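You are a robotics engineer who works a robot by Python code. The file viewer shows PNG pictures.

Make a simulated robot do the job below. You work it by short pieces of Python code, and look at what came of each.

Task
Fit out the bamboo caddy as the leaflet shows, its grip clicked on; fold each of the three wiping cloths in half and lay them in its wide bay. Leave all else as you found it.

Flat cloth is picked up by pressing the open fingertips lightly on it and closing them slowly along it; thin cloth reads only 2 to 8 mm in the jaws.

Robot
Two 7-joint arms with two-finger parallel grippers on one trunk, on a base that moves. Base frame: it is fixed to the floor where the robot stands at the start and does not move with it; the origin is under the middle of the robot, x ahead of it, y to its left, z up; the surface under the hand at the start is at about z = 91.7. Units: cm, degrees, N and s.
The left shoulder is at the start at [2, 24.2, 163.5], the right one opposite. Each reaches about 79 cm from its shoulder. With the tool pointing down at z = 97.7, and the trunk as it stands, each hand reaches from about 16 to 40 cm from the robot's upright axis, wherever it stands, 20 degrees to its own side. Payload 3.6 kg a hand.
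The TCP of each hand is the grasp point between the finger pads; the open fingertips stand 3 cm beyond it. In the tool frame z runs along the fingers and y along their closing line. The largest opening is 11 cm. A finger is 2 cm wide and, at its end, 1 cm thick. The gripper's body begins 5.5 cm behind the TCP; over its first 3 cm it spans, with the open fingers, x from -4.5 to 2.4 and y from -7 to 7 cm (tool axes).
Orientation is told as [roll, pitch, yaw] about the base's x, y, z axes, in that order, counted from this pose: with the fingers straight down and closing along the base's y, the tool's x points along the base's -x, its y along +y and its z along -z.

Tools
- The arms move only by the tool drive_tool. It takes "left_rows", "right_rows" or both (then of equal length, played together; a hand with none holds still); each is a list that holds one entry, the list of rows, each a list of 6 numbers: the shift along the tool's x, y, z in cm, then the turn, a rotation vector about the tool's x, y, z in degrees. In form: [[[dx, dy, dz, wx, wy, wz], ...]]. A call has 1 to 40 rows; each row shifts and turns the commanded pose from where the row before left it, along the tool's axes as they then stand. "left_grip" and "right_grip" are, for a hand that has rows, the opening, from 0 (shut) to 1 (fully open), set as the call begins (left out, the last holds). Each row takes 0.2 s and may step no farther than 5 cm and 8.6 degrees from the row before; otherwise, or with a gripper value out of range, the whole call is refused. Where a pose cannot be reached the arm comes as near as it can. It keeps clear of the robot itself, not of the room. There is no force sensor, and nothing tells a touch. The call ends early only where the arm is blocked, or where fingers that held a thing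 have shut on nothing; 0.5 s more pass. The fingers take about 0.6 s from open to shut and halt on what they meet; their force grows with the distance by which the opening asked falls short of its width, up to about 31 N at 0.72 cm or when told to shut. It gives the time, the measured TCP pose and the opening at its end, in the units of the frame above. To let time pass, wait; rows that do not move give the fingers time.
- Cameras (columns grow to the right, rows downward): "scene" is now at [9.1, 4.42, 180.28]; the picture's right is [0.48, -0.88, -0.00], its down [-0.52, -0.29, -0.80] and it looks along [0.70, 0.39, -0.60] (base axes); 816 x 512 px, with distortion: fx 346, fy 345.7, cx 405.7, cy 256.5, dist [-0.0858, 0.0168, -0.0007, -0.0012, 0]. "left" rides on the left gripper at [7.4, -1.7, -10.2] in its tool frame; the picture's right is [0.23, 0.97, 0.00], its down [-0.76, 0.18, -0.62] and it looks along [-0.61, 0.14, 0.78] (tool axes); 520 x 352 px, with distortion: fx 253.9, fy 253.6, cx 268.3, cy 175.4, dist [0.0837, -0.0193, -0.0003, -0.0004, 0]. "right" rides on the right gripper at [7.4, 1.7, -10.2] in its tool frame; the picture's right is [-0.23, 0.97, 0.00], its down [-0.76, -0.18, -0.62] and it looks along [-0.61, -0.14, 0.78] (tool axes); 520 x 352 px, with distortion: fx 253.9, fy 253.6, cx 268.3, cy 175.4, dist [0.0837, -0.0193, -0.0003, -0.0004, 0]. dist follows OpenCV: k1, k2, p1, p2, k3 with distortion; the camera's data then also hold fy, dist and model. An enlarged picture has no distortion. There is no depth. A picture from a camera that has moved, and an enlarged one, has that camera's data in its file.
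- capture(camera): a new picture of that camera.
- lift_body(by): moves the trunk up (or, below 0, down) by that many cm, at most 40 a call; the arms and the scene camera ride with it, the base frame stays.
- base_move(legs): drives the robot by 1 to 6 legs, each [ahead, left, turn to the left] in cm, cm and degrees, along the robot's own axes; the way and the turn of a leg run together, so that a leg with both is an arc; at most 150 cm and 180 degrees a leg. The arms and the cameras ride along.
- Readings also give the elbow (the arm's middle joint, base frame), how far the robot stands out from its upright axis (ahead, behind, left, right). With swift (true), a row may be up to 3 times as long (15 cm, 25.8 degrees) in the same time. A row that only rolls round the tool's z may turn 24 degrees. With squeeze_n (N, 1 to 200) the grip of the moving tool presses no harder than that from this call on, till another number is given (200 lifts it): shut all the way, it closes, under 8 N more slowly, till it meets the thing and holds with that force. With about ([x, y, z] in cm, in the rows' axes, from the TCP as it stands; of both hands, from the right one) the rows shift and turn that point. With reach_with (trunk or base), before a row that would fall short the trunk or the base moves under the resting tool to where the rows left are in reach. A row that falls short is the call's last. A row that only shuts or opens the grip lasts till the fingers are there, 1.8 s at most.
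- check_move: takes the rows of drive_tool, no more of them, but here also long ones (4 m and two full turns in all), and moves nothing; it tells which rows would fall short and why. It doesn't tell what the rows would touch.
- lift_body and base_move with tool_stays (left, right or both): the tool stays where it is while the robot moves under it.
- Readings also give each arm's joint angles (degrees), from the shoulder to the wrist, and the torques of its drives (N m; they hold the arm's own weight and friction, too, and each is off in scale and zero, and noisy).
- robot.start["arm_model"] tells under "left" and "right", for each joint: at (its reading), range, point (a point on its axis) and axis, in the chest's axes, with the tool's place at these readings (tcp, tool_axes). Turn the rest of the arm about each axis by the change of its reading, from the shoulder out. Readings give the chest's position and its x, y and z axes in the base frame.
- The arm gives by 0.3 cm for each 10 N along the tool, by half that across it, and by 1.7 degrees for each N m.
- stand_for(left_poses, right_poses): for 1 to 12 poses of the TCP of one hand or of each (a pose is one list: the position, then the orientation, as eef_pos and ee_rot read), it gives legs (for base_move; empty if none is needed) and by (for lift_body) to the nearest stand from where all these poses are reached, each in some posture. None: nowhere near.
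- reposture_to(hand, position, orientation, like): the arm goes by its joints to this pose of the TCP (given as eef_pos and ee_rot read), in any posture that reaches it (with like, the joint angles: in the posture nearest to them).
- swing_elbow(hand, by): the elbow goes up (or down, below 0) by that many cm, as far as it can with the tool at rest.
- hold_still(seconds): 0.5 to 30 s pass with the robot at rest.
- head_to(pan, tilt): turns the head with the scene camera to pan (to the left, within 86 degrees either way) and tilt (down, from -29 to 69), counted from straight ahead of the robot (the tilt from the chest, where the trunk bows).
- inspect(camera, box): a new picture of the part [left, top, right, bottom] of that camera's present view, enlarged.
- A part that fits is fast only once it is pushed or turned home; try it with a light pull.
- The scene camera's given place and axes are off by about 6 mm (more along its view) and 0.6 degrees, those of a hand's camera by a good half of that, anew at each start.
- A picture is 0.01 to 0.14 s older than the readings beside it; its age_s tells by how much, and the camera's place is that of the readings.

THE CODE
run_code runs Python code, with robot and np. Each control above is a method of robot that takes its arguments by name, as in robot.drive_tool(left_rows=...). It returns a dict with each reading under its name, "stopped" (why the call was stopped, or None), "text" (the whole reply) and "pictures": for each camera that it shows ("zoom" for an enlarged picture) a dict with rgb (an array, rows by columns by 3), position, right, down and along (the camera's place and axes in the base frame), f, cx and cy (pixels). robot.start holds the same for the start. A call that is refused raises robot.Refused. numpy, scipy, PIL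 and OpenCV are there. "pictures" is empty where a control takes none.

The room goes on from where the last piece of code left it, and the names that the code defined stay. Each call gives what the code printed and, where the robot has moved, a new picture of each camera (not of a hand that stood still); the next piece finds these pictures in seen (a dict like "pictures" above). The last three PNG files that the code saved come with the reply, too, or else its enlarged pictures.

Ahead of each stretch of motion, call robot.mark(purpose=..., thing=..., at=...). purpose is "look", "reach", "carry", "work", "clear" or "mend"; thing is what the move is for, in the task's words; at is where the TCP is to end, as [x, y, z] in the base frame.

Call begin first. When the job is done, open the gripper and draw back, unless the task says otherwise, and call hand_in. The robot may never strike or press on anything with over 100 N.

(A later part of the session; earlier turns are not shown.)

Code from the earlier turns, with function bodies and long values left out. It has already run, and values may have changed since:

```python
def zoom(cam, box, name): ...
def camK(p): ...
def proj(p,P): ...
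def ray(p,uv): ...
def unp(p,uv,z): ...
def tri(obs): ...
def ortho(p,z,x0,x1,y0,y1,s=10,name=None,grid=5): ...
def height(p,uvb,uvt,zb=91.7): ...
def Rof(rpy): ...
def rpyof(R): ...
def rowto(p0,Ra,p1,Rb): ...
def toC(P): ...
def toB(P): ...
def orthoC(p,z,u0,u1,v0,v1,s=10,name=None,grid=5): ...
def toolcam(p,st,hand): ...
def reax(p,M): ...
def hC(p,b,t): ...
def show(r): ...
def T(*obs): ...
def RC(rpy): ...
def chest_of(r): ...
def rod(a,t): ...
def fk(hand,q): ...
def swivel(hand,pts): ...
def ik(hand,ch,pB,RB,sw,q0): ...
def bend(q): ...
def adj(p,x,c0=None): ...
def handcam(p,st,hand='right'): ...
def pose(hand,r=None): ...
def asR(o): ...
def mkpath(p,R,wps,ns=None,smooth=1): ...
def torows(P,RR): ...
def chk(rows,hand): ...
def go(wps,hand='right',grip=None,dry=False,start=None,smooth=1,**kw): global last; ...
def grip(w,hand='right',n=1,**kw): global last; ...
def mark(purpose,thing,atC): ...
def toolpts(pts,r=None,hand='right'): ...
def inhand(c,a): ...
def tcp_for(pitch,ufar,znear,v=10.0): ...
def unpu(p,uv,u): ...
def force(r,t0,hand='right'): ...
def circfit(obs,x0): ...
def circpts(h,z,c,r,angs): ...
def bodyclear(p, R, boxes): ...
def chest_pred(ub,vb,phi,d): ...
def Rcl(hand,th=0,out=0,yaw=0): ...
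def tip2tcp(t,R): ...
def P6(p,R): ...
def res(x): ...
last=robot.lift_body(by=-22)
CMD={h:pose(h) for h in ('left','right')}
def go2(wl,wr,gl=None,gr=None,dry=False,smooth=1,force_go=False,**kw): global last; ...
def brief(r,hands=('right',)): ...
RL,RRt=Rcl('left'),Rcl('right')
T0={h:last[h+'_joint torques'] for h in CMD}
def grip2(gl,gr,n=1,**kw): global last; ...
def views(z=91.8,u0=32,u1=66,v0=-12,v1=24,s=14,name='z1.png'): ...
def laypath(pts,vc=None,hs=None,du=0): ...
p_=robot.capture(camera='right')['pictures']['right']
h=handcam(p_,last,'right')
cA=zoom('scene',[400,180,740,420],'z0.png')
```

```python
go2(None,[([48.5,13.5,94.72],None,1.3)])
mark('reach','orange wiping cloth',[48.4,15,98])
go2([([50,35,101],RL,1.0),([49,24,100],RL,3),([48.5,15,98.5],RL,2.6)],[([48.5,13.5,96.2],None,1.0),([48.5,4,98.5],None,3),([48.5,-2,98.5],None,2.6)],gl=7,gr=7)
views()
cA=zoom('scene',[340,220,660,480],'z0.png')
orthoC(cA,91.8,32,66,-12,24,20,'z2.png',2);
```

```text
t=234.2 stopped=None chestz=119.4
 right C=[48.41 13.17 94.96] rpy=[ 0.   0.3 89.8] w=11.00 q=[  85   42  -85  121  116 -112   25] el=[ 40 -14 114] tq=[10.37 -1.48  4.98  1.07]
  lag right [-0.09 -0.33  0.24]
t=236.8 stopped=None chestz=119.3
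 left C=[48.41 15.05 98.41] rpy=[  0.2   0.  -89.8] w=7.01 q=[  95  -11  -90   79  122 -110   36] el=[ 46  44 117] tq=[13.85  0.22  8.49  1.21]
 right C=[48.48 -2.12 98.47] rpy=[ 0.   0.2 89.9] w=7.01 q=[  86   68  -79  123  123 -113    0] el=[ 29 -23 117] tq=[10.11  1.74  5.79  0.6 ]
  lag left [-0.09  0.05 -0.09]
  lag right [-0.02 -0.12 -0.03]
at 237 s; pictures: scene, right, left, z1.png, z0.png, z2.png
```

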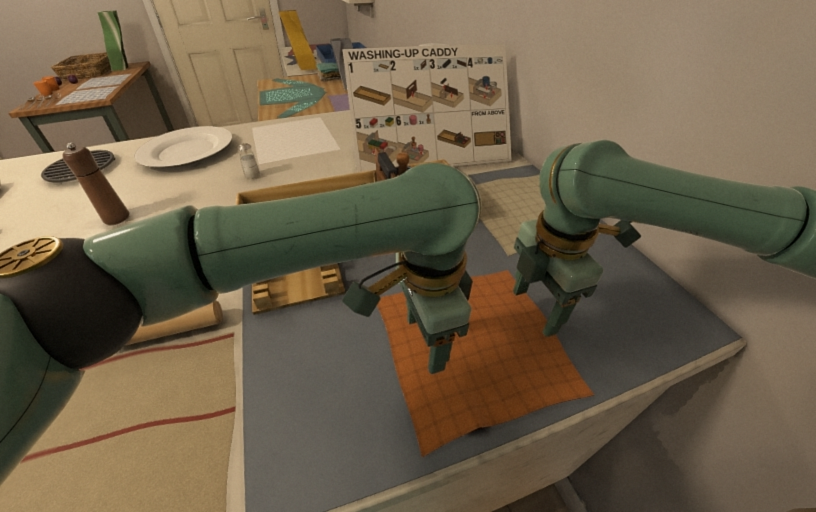

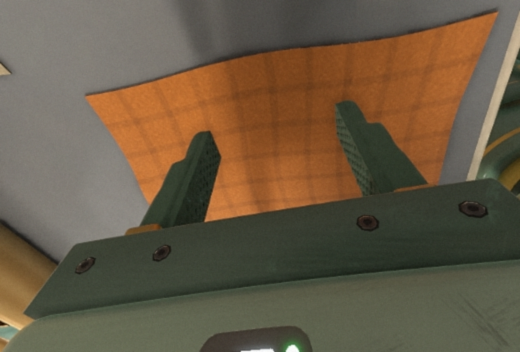

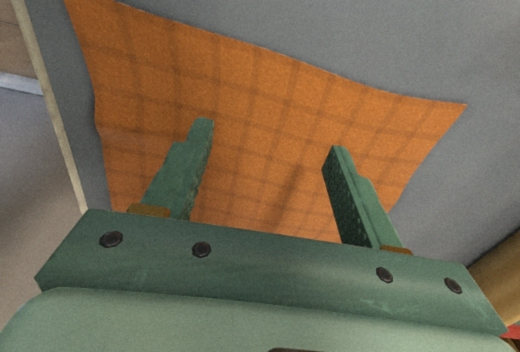

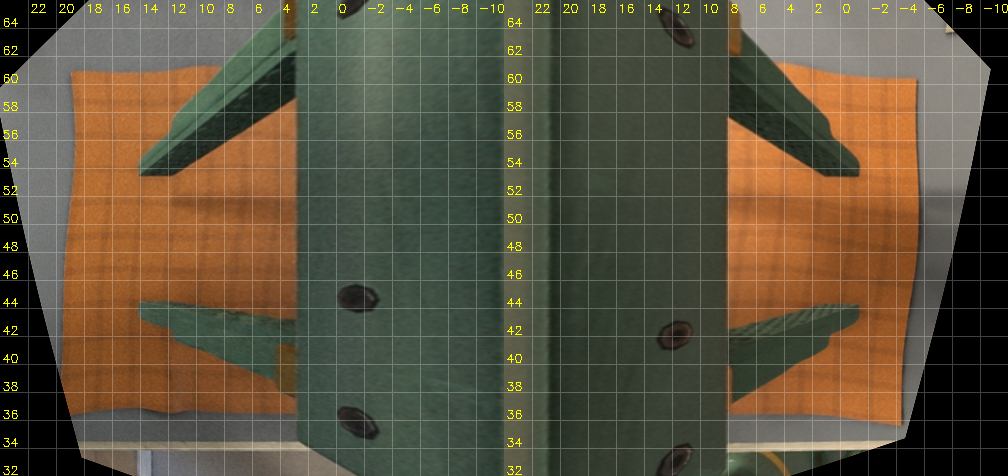

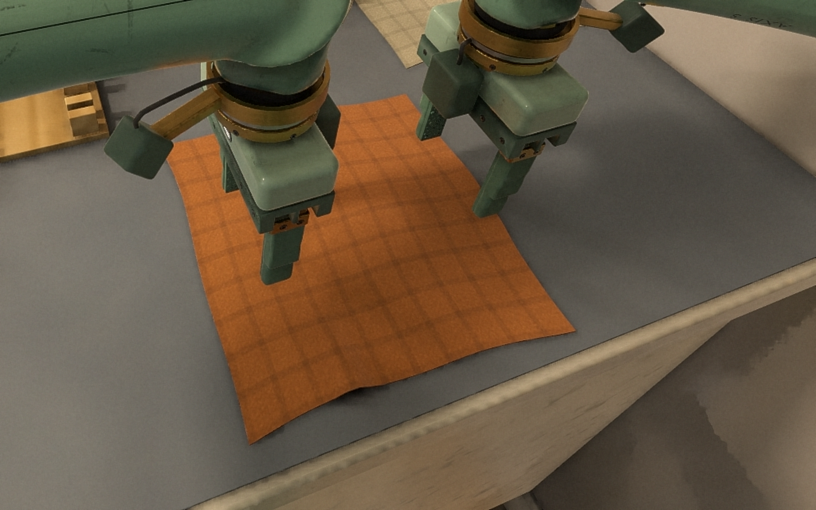

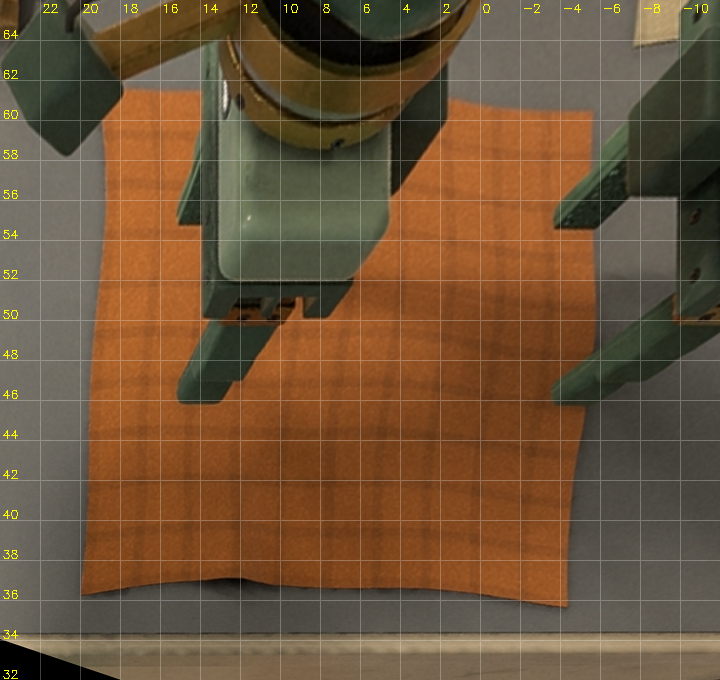

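```python
mark('work','fold the orange wiping cloth',[48.85,15.4,94.7])
go2([([48.85,15.4,95.4],RL,1.6)],[([48.3,-1.1,95.55],RRt,1.6)],gl=6.5,gr=6.5)
T0={h:last[h+'_joint torques'] for h in CMD}
go2([([48.85,15.4,94.66],None,.4)],[([48.3,-1.1,94.8],None,.4)])
for h in CMD: print(h,force(last,T0[h],h))
grip2(0,0,squeeze_n=7.5)
a=zoom('left',[130,60,410,230],'z2.png')
a=zoom('right',[130,40,410,220],'z3.png')
views()
```

```text
t=237.7 stopped=None chestz=119.3
 left C=[48.76 15.4  95.36] rpy=[  0.2   0.  -89.8] w=6.51 q=[  91  -10  -91   78  117 -108   34] el=[ 46  44 115] tq=[13.46 -0.2   8.15  1.24]
 right C=[48.18 -1.26 95.52] rpy=[ 0.   0.2 89.9] w=6.51 q=[  81   67  -80  123  117 -109    0] el=[ 29 -23 115] tq=[9.26 2.81 6.32 0.4 ]
  lag left [-0.09  0.   -0.04]
  lag right [-0.12 -0.16 -0.03]
t=238.4 stopped=None chestz=119.4
 left C=[48.71 15.37 94.76] rpy=[  0.1  -0.1 -89.7] w=6.48 q=[  90  -10  -91   78  116 -107   34] el=[ 45  44 115] tq=[12.48 -0.93  6.87  1.  ]
 right C=[48.13 -1.27 94.94] rpy=[-0.1  0.1 89.9] w=6.51 q=[  80   67  -80  123  115 -108   -1] el=[ 29 -23 115] tq=[7.98 2.31 4.97 0.27]
  lag left [-0.14 -0.03  0.1 ]
  lag right [-0.17 -0.17  0.14]
left (array([-0.26, -1.16, -3.69]), -3.3104059144498743)
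right (array([ 0.61,  0.8 , -4.74]), -4.263793082458131)
t=243.3 stopped=None chestz=119.3
 left C=[48.71 15.37 94.73] rpy=[ -0.1  -0.2 -90. ] w=0.25 q=[  90  -10  -91   78  117 -107   33] el=[ 45  44 115] tq=[13.13 -0.31  6.9   0.62]
 right C=[48.23 -1.24 94.95] rpy=[-0.3  0.  90.1] w=0.25 q=[  80   67  -79  123  115 -108   -1] el=[ 29 -23 115] tq=[7.33 3.7  4.75 0.97]
at 243 s; pictures: scene, right, left, z2.png, z3.png, z1.png
```

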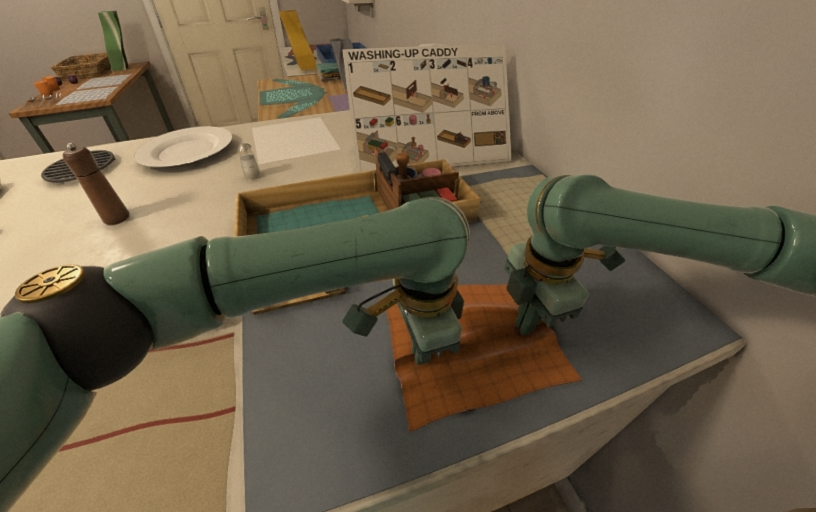

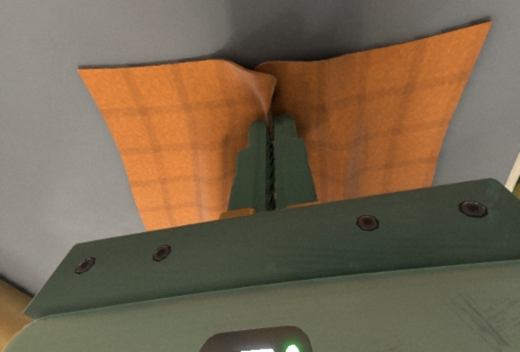

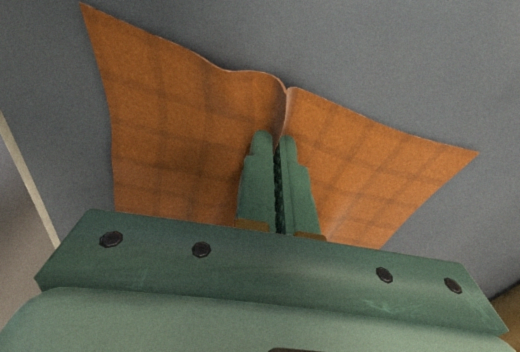

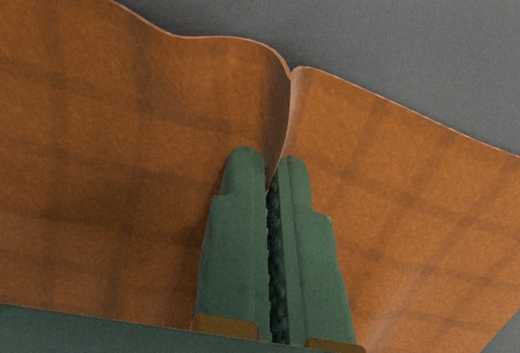

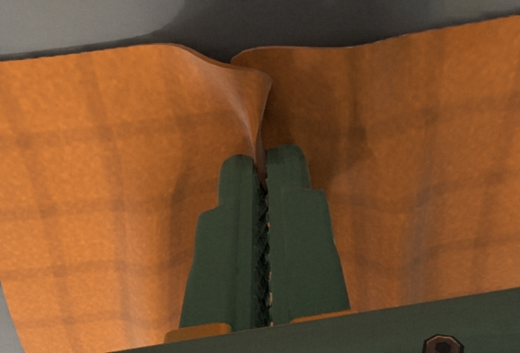

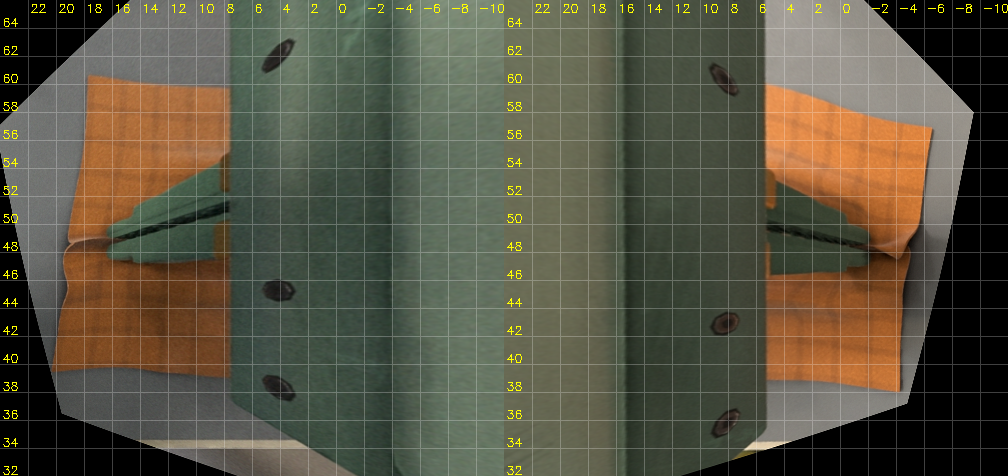

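```python
mark('mend','fold the orange wiping cloth',[49.9,15.4,94.7])
go2([([48.85,15.4,95.2],None,.6),([50.0,15.4,95.3],None,.6),([50.0,15.4,94.62],None,.35)],None,gl=2.8,squeeze_n=200)
print(force(last,T0['left'],'left'))
a=zoom('left',[130,60,410,230],'z2.png')
grip(0,hand='left',squeeze_n=7.5)
a=zoom('left',[130,60,410,230],'z3.png')
views()
```

```text
t=244.5 stopped=None chestz=119.3
 left C=[49.94 15.43 94.74] rpy=[  0.3  -0.4 -90. ] w=2.85 q=[  90  -10  -91   76  116 -107   31] el=[ 45  44 115] tq=[12.83  0.01  6.64  1.22]
  lag left [-0.06  0.03  0.12]
(array([-0.34,  1.07, -2.7 ]), -3.1848914564395865)
t=247.1 stopped=None chestz=119.3
 left C=[49.81 15.4  94.72] rpy=[  0.3  -0.5 -90.2] w=0.25 q=[  90  -10  -91   76  116 -107   31] el=[ 45  44 115] tq=[13.92  1.02  6.81  0.36]
at 247 s; pictures: scene, left, z2.png, z3.png, z1.png
```

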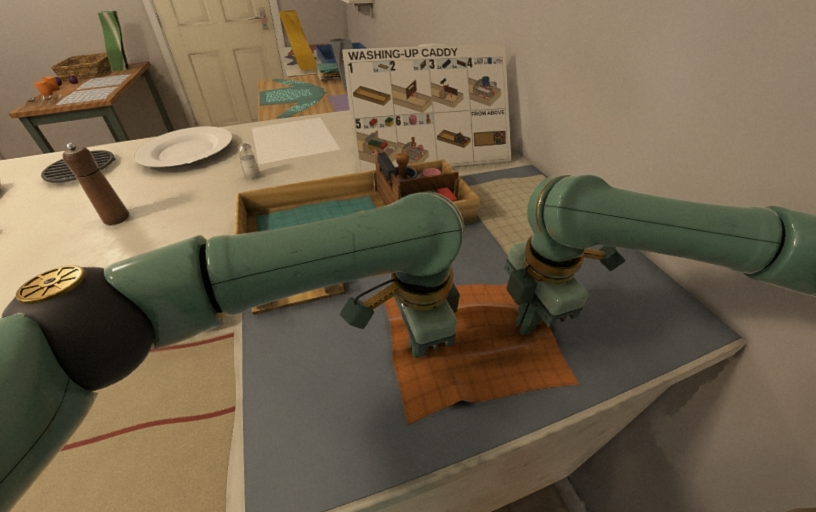

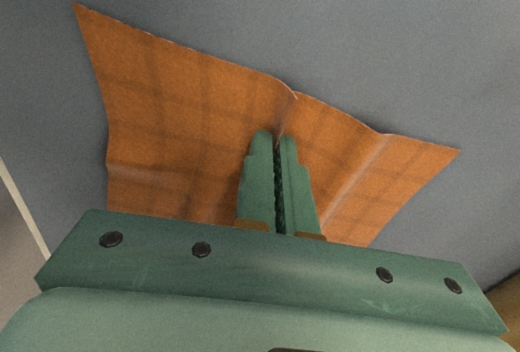

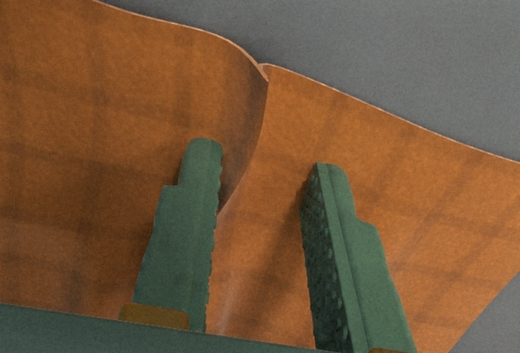

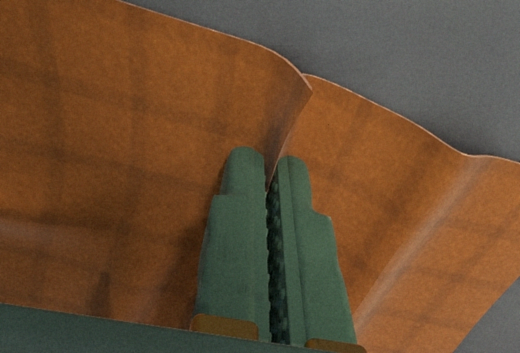

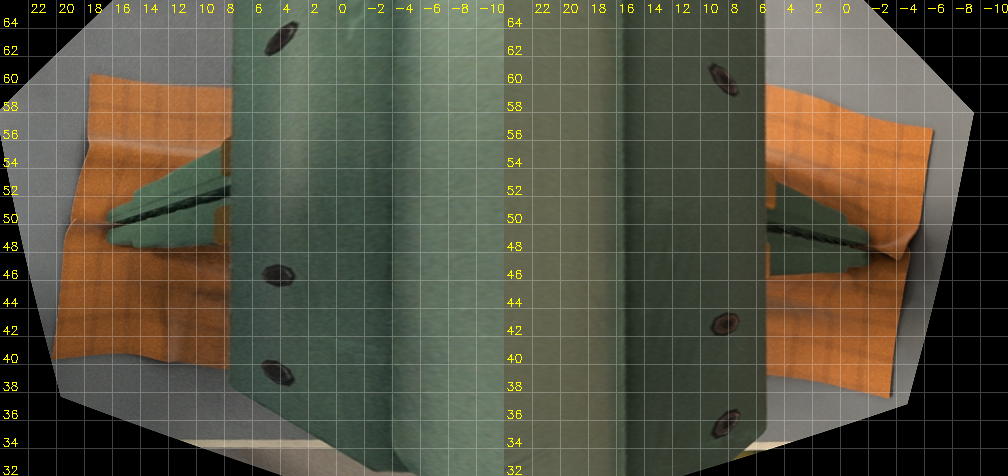

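```python
mark('work','fold the orange wiping cloth',[51,19.5,111])
go2([([50.0,15.4,95.3],None,.3),([49.8,15.4,102],None,1.7),([51.2,19.5,111],Rcl('left',5,3),2.2)],[([48.3,-1.1,95.5],None,.3),([49.2,-1.15,102.2],None,1.7),([51,2.9,111],Rcl('right',5,-2),2.2)],gl=0,gr=0,squeeze_n=22)
a=zoom('scene',[300,170,620,400],'z1.png')
b=zoom('left',[170,0,370,150],'z2.png')
c_=zoom('right',[170,0,370,150],'z3.png')
```

```text
t=250.0 stopped=None chestz=119.4
 left C=[ 51.04  19.54 110.93] rpy=[  5.   -2.9 -90.2] w=0.22 q=[ 109   -2  -82   86  134 -117   38] el=[ 46  49 125] tq=[14.37  1.56  8.46 -0.81]
 right C=[ 50.97   2.77 110.97] rpy=[-4.6  2.  90. ] w=0.22 q=[ 108   57  -80  118  144 -128   18] el=[ 34 -20 123] tq=[11.22 -0.09  6.41 -1.15]
  lag left [-0.16  0.04 -0.07]
  lag right [-0.03 -0.13 -0.03]
at 251 s; pictures: scene, right, left, z1.png, z2.png, z3.png
```

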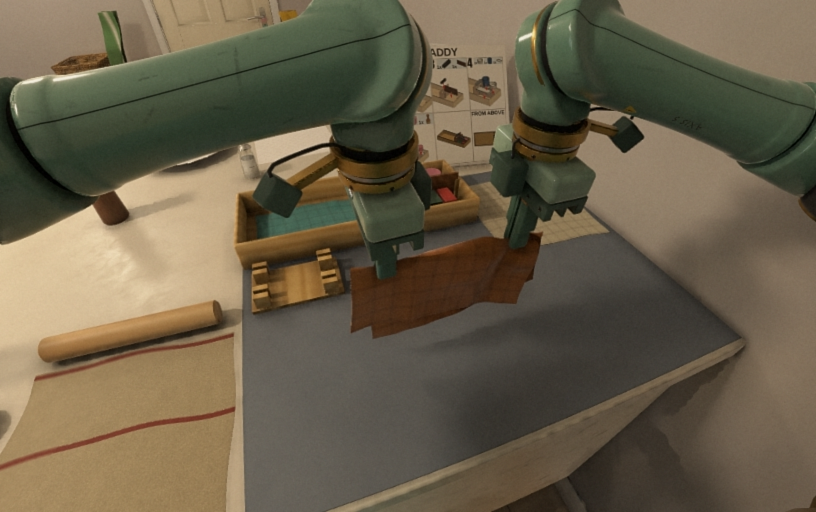

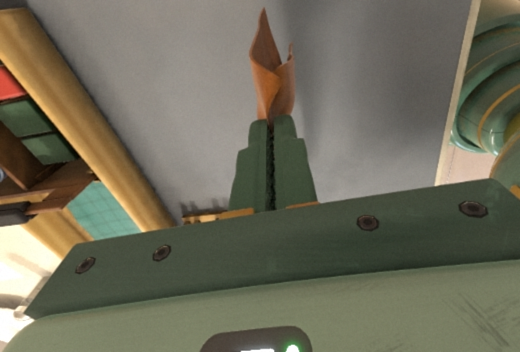

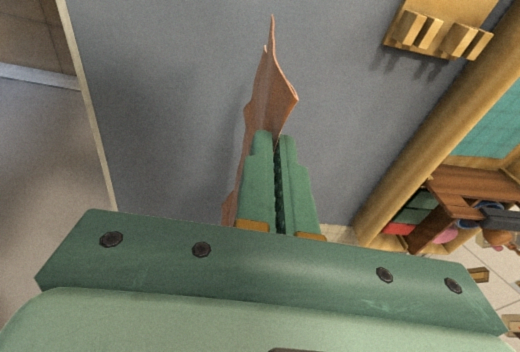

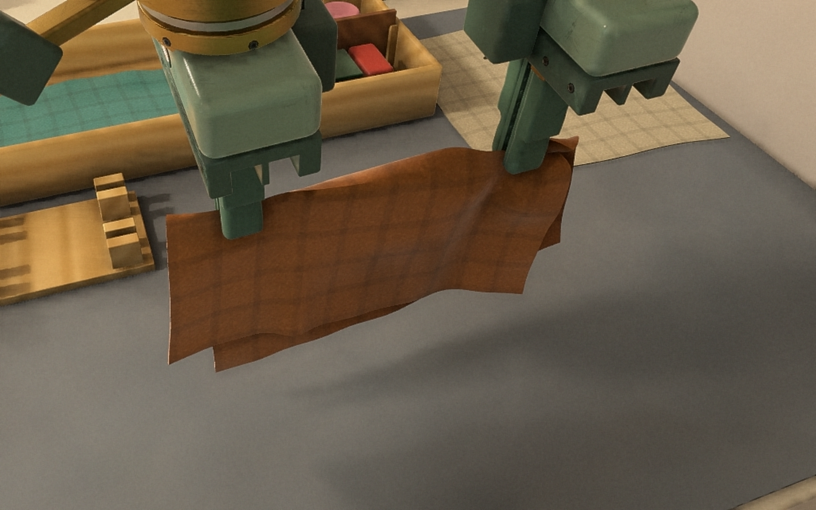

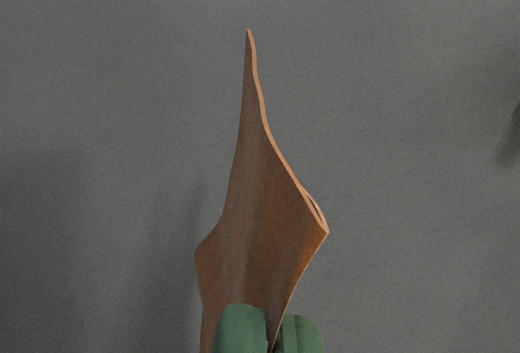

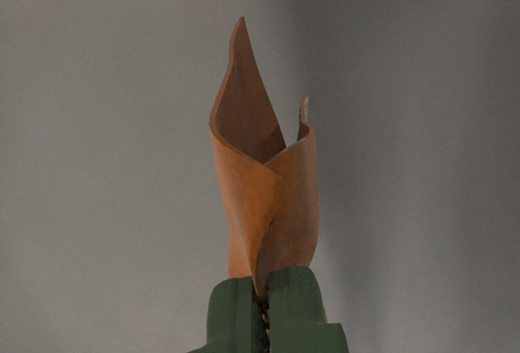

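```python
hb=handcam(b,last,'left');hc=handcam(c_,last,'right')
print('left near',T((a,(170,364)),(hb,(248,29))))
print('left far',unpu(a,[(216,372)],52.0),unpu(a,[(216,372)],51.0))
print('left fold',T((a,(167,214)),(hb,(328,233))))
print('right far',T((a,(560,243)),(hc,(241,17))))
print('right near',T((a,(523,294)),(hc,(305,97))))
print('right fold',T((a,(578,137)),(hc,(281,177))))
```

```text
left near (array([50.51, 24.21, 98.21]), [0.01, 0.01])
left far [[52.   21.27 93.89]] [[51.   21.44 95.38]]
left fold (array([ 51.58,  23.  , 109.19]), [0.05, 0.05])
right far (array([51.33, -2.84, 98.96]), [0.3, 0.3])
right near (array([49.98,  0.23, 96.29]), [0.29, 0.29])
right fold (array([ 50.23,  -0.65, 109.23]), [0.06, 0.06])
at 251 s; pictures: none, as the robot has not moved
```

```python
def matpath(pts,vl=19.5,vr=2.9):
    wl=[];wr=[]
    for (u,z,sp) in pts:
        wl.append(([u,vl,z+3],RL,sp));wr.append(([u,vr,z+3.2],RRt,sp))
    return wl,wr
mark('mend','fold the orange wiping cloth',[47.5,19.5,95.3])
wl,wr=matpath([(59,106.5,2.2),(59,103.2,1.2),(55.5,100.5,1.2),(51,96,1.3),(47.3,92.3,1.2)])
go2(wl,wr)
views(92.0,38,68,-10,28,13,'z1.png')
cA=zoom('scene',[300,200,620,440],'z2.png')
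```

```text
t=255.5 stopped=None chestz=119.4
 left C=[47.17 19.5  95.24] rpy=[  0.2  -0.1 -90.1] w=0.25 q=[  91   -2  -92   92  117 -108   39] el=[ 46  48 115] tq=[14.    0.15  8.05  1.32]
 right C=[47.19  2.8  95.54] rpy=[-0.1  0.1 90. ] w=0.22 q=[  80   61  -78  126  117 -112   10] el=[ 31 -22 114] tq=[10.3   2.44  5.85  0.37]
  lag left [-0.13  0.   -0.06]
  lag right [-0.11 -0.1   0.04]
at 256 s; pictures: scene, right, left, z1.png, z2.png
```

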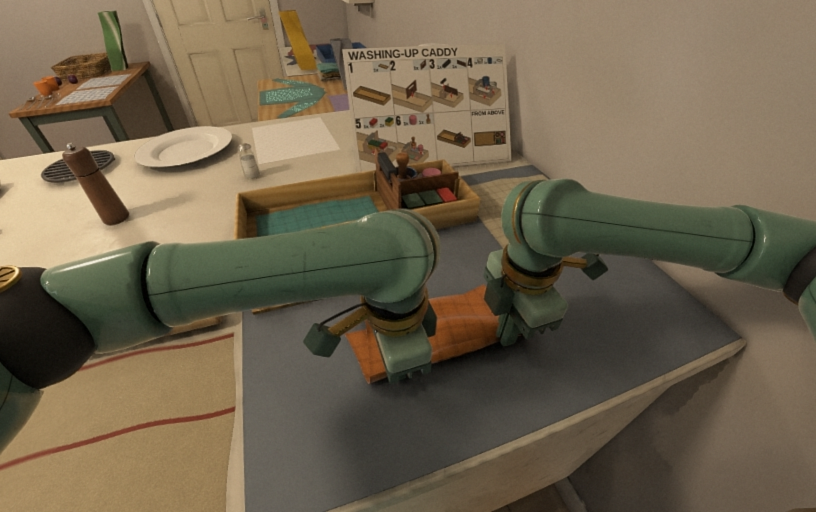

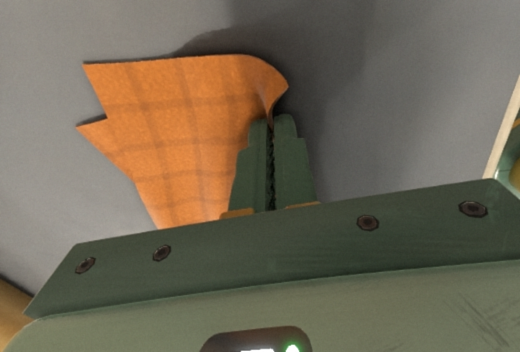

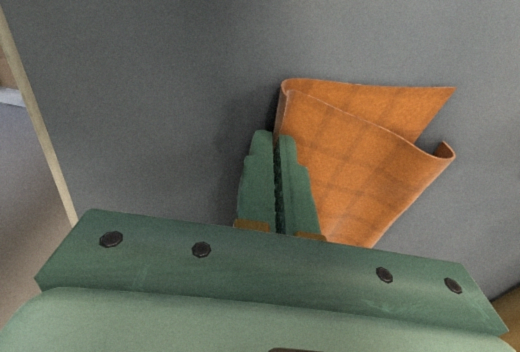

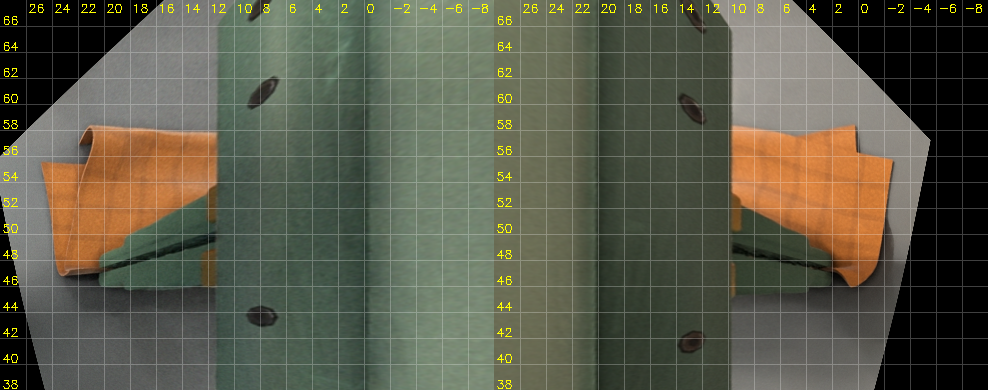

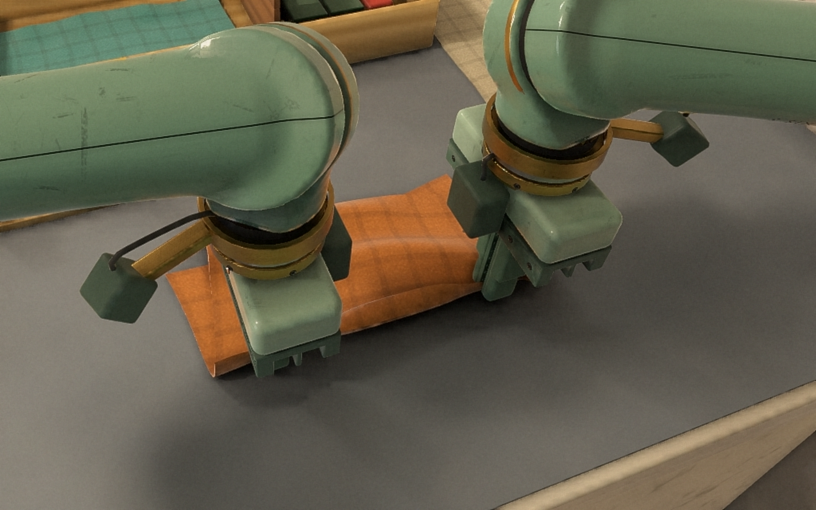

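```python
grip(1.5,hand='left',squeeze_n=200)
go2([([47.1,19.5,96.4],RL,.6),([47.0,19.5,96.6],RL,.3)],None,gl=7.5)
views(92.0,38,68,-10,28,13,'z1.png')
b=zoom('left',[150,40,480,260],'z2.png')
```

```text
t=256.1 stopped=None chestz=119.3
 left C=[47.2 19.5 95.2] rpy=[  0.1  -0.1 -90.1] w=1.55 q=[  91   -2  -92   91  117 -108   39] el=[ 46  48 115] tq=[13.96 -0.8   8.61  1.11]
t=257.1 stopped=None chestz=119.4
 left C=[46.9  19.45 96.57] rpy=[  0.1  -0.1 -90.1] w=7.50 q=[  93   -2  -91   92  119 -108   40] el=[ 47  48 116] tq=[14.22  0.34  8.25  1.29]
  lag left [-0.1  -0.05 -0.03]
at 257 s; pictures: scene, left, z1.png, z2.png
```

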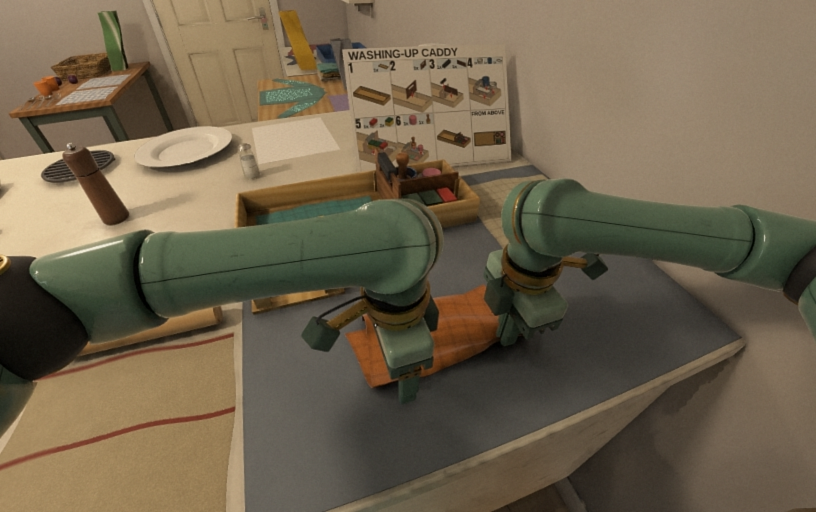

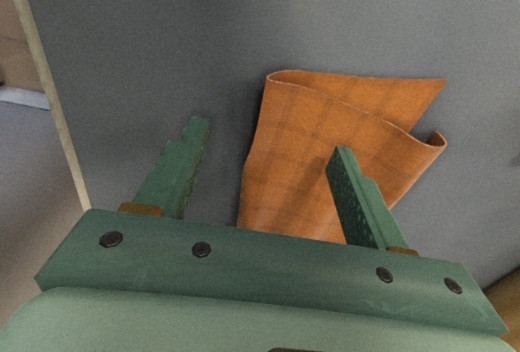

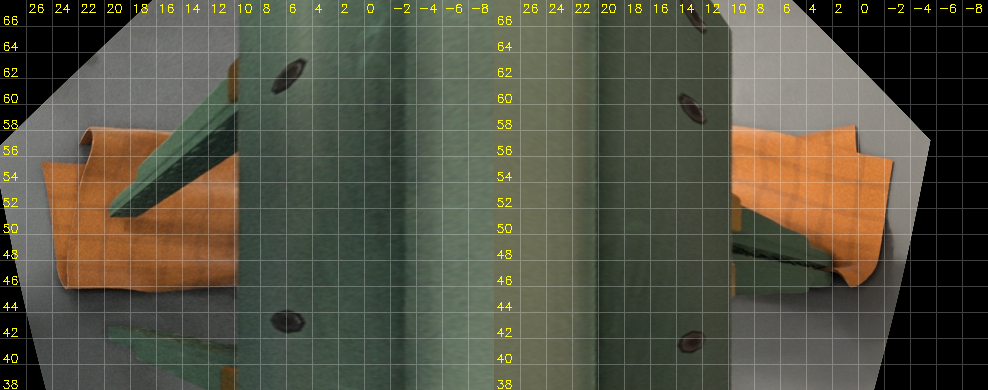

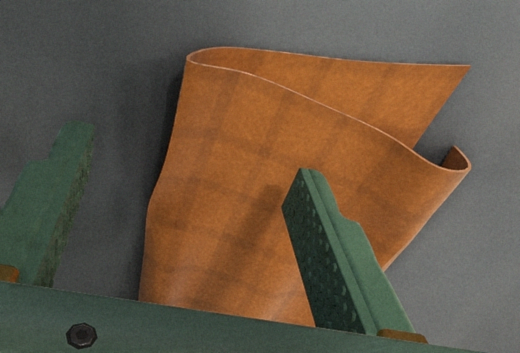

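```python
T0['left']=last['left_joint torques']
go2([([47.15,19.3,95.4],RL,.7),([47.15,19.3,94.66],RL,.4)],None)
print(force(last,T0['left'],'left'))
b=zoom('left',[150,40,480,260],'z3.png')
grip(0,hand='left',squeeze_n=7.5)
views(92.0,38,68,-10,28,13,'z1.png')
b=zoom('left',[150,40,480,260],'z2.png')
```

```text
t=258.4 stopped=None chestz=119.4
 left C=[47.05 19.29 94.75] rpy=[  0.3  -0.1 -90.1] w=7.50 q=[  91   -3  -92   91  116 -107   39] el=[ 46  48 115] tq=[13.4  -0.91  6.91  0.96]
  lag left [-0.1  -0.01  0.09]
(array([ 0.66, -3.56, -4.75]), -3.149180665742917)
t=263.5 stopped=None chestz=119.4
 left C=[47.   19.26 94.78] rpy=[  0.5  -0.2 -90. ] w=1.33 q=[  91   -3  -92   91  116 -107   39] el=[ 46  48 115] tq=[11.53  0.67  6.25  0.94]
at 264 s; pictures: scene, left, z3.png, z1.png, z2.png
```

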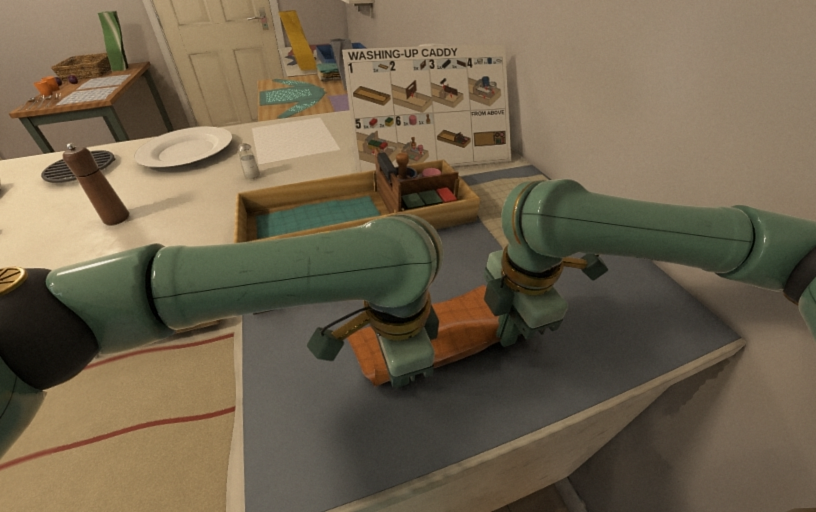

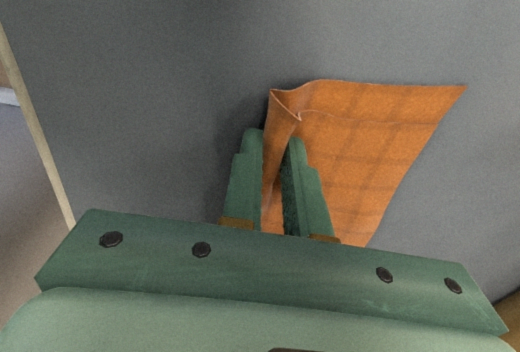

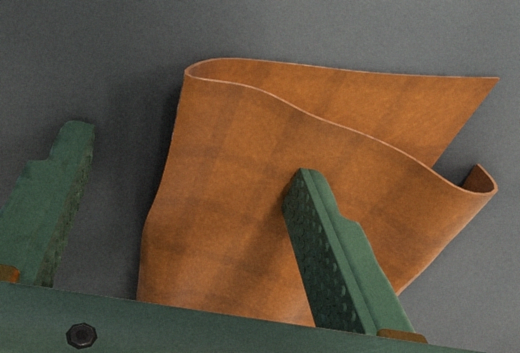

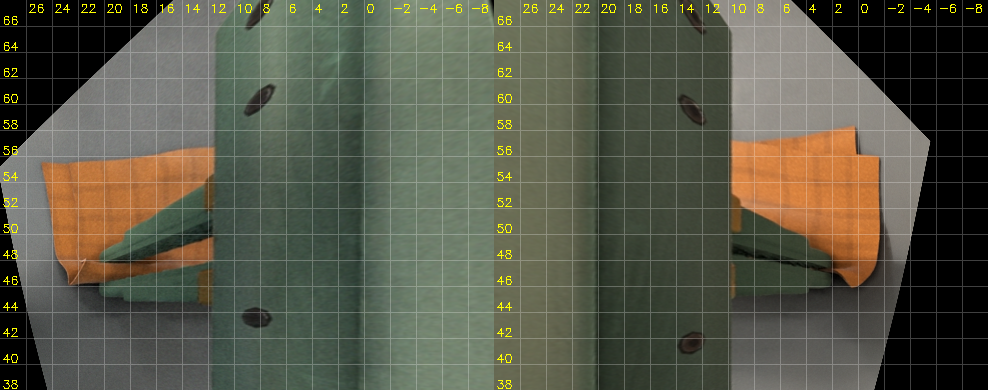

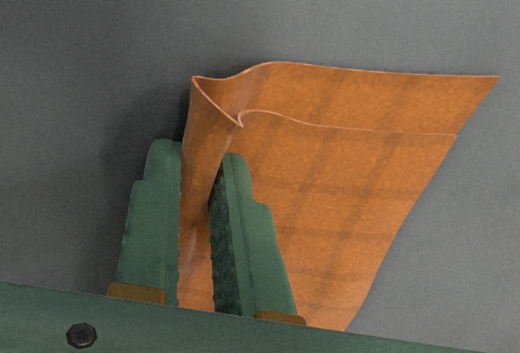

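```python
grip(0,hand='left',squeeze_n=22)
b=zoom('left',[150,40,480,260],'z2.png')
if last['left_width']>0.1:
    mark('work','fold the orange wiping cloth',[52,19.5,111])
    go2([([47.15,19.3,95.3],None,.7),([49,19.4,102],None,1.7),([52,19.5,111],Rcl('left',5,3),2.2)],[([47.3,2.9,95.7],None,.7),([49,2.9,102.2],None,1.7),([52,2.9,111],Rcl('right',5,-2),2.2)],gl=0,gr=0,squeeze_n=22)
    a=zoom('scene',[300,170,620,400],'z1.png')
    b=zoom('left',[170,0,370,150],'z2.png')
    c_=zoom('right',[170,0,370,150],'z3.png')
```

```text
t=264.2 stopped=None chestz=119.4
 left C=[47.01 19.23 94.84] rpy=[  0.3  -0.2 -90.1] w=0.93 q=[  91   -3  -92   91  116 -107   39] el=[ 46  48 115] tq=[12.16  1.25  6.18  0.9 ]
t=266.9 stopped=None chestz=119.5
 left C=[ 51.77  19.52 110.96] rpy=[  5.3  -3.1 -90.4] w=0.28 q=[ 109   -2  -83   84  134 -116   36] el=[ 46  49 126] tq=[15.4   3.67  7.79 -0.5 ]
 right C=[ 51.86   2.85 111.  ] rpy=[-4.9  1.9 90.1] w=0.22 q=[ 106   56  -79  116  143 -129   17] el=[ 34 -20 122] tq=[10.96  0.6   5.95 -1.61]
  lag left [-0.23  0.02 -0.04]
  lag right [-0.14 -0.05  0.  ]
at 268 s; pictures: scene, right, left, z1.png, z2.png, z3.png
```

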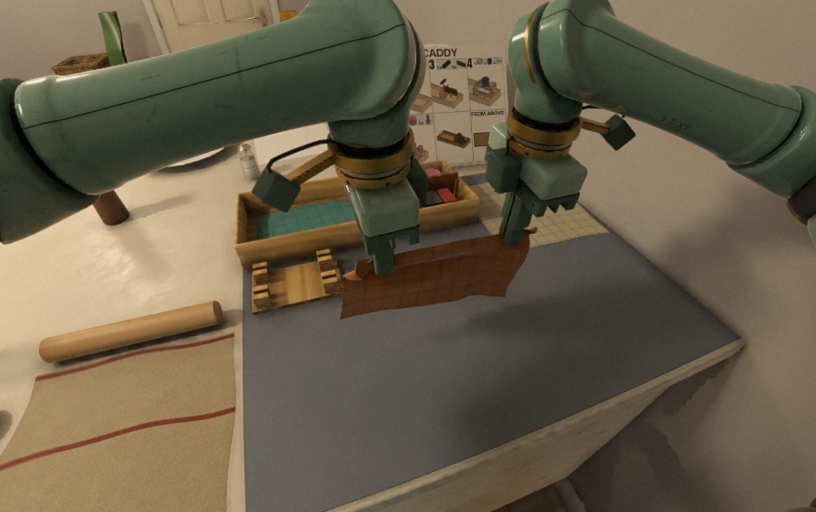

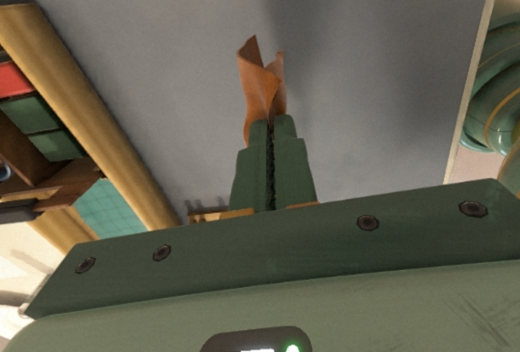

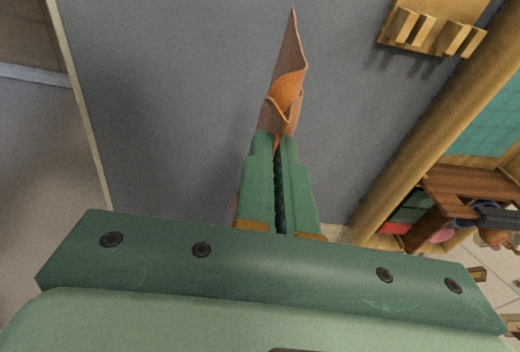

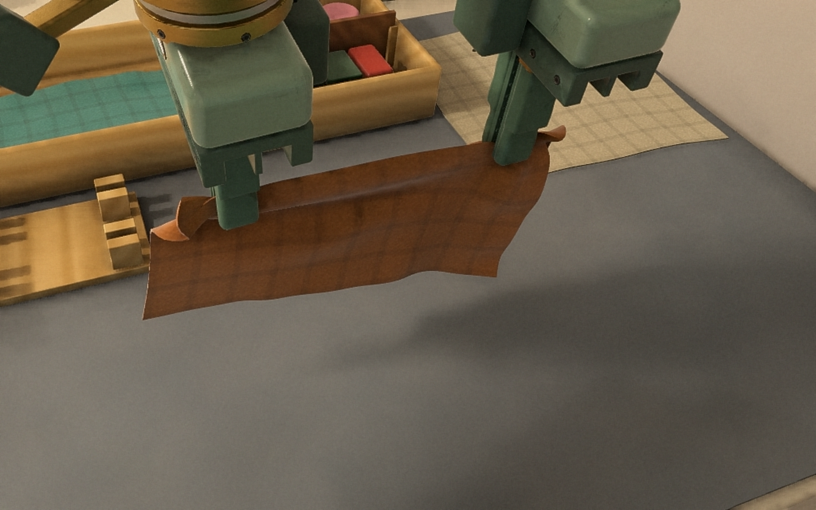

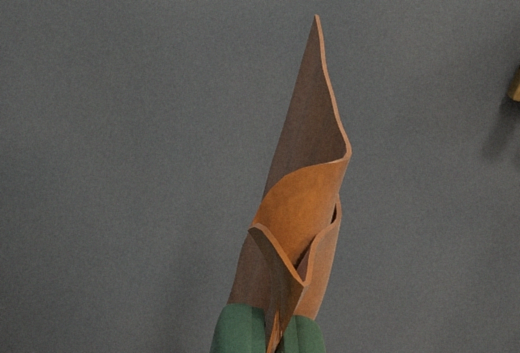

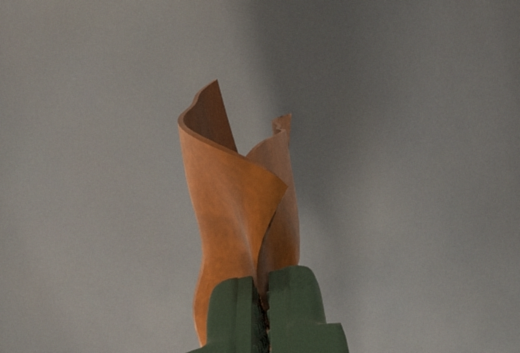

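```python
print(CMD)
r=robot.capture(camera='scene')
from PIL import Image
Image.fromarray(r['pictures']['scene']['rgb']).save('s.png')
r=robot.capture(camera='left')
Image.fromarray(r['pictures']['left']['rgb']).save('l.png')
r=robot.capture(camera='right')
Image.fromarray(r['pictures']['right']['rgb']).save('r.png')
```

```text
{'left': (array([ 52. ,  19.5, 111. ]), array([[ 0.  ,  1.  ,  0.09],
       [ 1.  ,  0.  , -0.05],
       [-0.05,  0.09, -0.99]])), 'right': (array([ 52. ,   2.9, 111. ]), array([[-0.  , -1.  ,  0.09],
       [-1.  ,  0.  , -0.03],
       [ 0.03, -0.09, -1.  ]]))}
at 268 s; pictures: s.png, l.png, r.png
```

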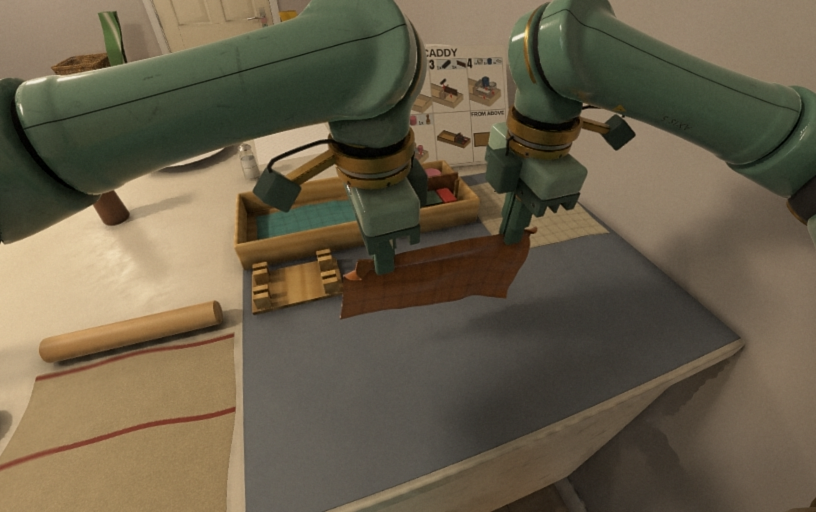

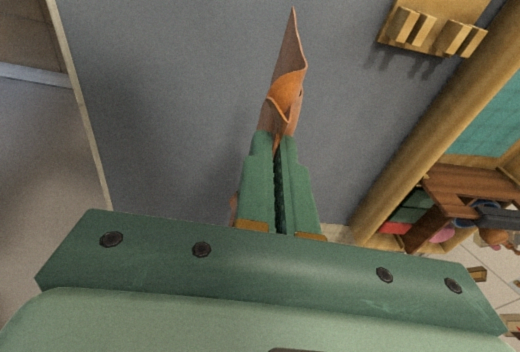

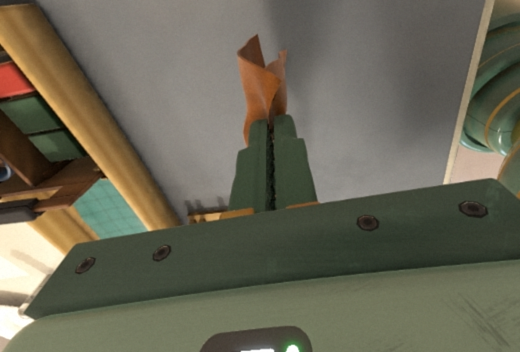

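```python
a=zoom('scene',[320,200,560,350],'z1.png')
b=zoom('left',[200,0,360,160],'z2.png')
c_=zoom('right',[190,10,350,170],'z3.png')
print(a['rgb'].shape,b['rgb'].shape,c_['rgb'].shape)
print(pose('left'),pose('right'))
```

```text
(510, 816, 3) (353, 520, 3) (353, 520, 3)
(array([ 51.77,  19.52, 110.96]), array([[ 0.01,  1.  ,  0.09],
       [ 1.  , -0.  , -0.05],
       [-0.05,  0.09, -0.99]])) (array([ 51.86,   2.85, 111.  ]), array([[ 0.  , -1.  ,  0.09],
       [-1.  , -0.  , -0.03],
       [ 0.03, -0.09, -1.  ]]))
at 268 s; pictures: z1.png, z2.png, z3.png
```

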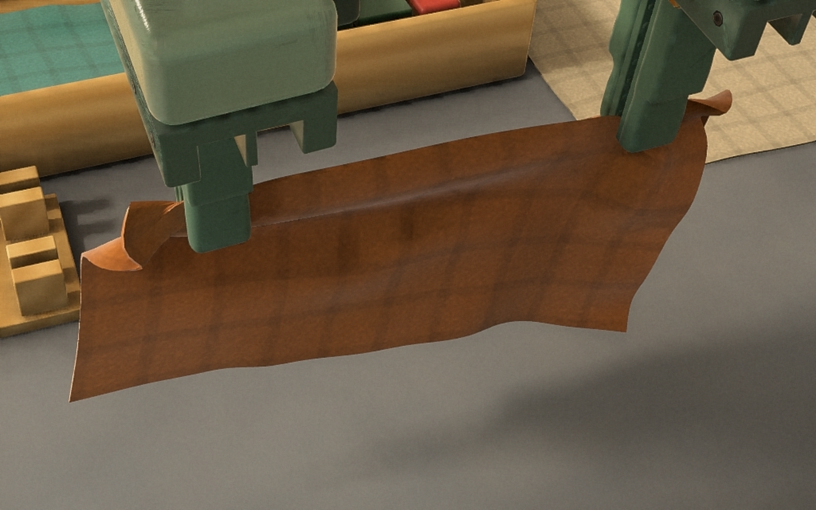

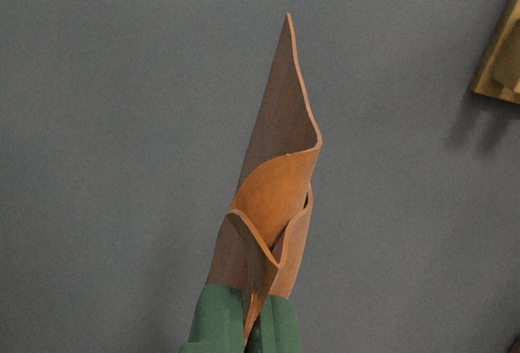

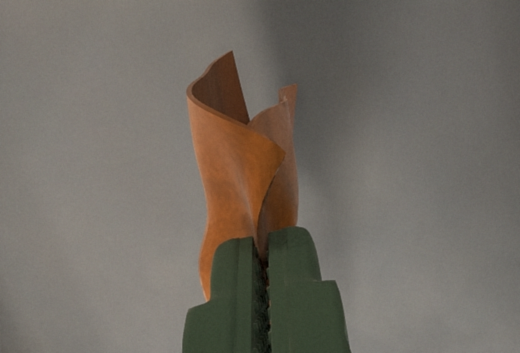

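```python
bb=handcam(b,last,'left');cc=handcam(c_,last,'right')
print('near L',T((a,(70,401)),(bb,(289,13))))
print('near R',T((a,(627,331)),(cc,(296,84))))
print('L edge kink',T((a,(82,255)),(bb,(320,145))))
print('L edge2',T((a,(141,268)),(bb,(232,210))))
print('L top',T((a,(130,203)),(bb,(279,263))))
print('R top',T((a,(730,92)),(cc,(284,152))))
for z in (98,99,100,101,102): print(z,toC(unp(cc,(232,50),z)) if True else None)
print(T((a,(515,321)),(cc,(296,200))))
```

```text
near L (array([53.01, 25.15, 99.45]), [0.01, 0.01])
near R (array([51.47,  0.92, 96.35]), [0.07, 0.07])
L edge kink (array([ 52.99,  23.8 , 107.01]), [0.03, 0.03])
L edge2 (array([ 51.26,  22.08, 107.48]), [0.03, 0.03])
L top (array([ 52.13,  22.07, 109.65]), [0.06, 0.06])
R top (array([ 51.12,  -0.43, 109.46]), [0.1, 0.1])
98 [53.46 -0.94 98.  ]
99 [53.3  -1.08 99.  ]
100 [ 53.14  -1.21 100.  ]
101 [ 52.98  -1.34 101.  ]
102 [ 52.82  -1.48 102.  ]
(array([52.61,  5.59, 97.09]), [0.37, 0.37])
at 268 s; pictures: none, as the robot has not moved
```

```python
wl,wr=laypath([(66,110.5,22,2.8),(82,110.7,45,2.6),(88.5,109.4,52,1.8),(89,105.5,52,1.4)],vc=24.35,hs=8.3)
mark('carry','orange wiping cloth',wr[-1][0])
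go2(wl,wr,gl=0,gr=0,squeeze_n=22)
a=zoom('scene',[200,120,460,300],'z1.png')
views(93.0,72,96,6,44,13,'z2.png')
```

```text
t=272.8 stopped=None chestz=119.3
 left C=[ 86.45  32.98 107.41] rpy=[ 52.4  -5.2 -96.6] w=0.28 q=[ 91   1 -69  39  59 -59 -34] el=[ 47  50 116] tq=[19.95  2.8   5.3   1.64]
 right C=[ 86.5   16.33 107.28] rpy=[-51.9   3.2  86.2] w=0.22 q=[ 92   6 -73  43  55 -69 -26] el=[ 46   4 117] tq=[18.87  3.18  4.2   0.27]
  lag left [-0.21 -0.09  0.08]
  lag right [-0.15  0.02 -0.06]
at 273 s; pictures: scene, right, left, z1.png, z2.png
```

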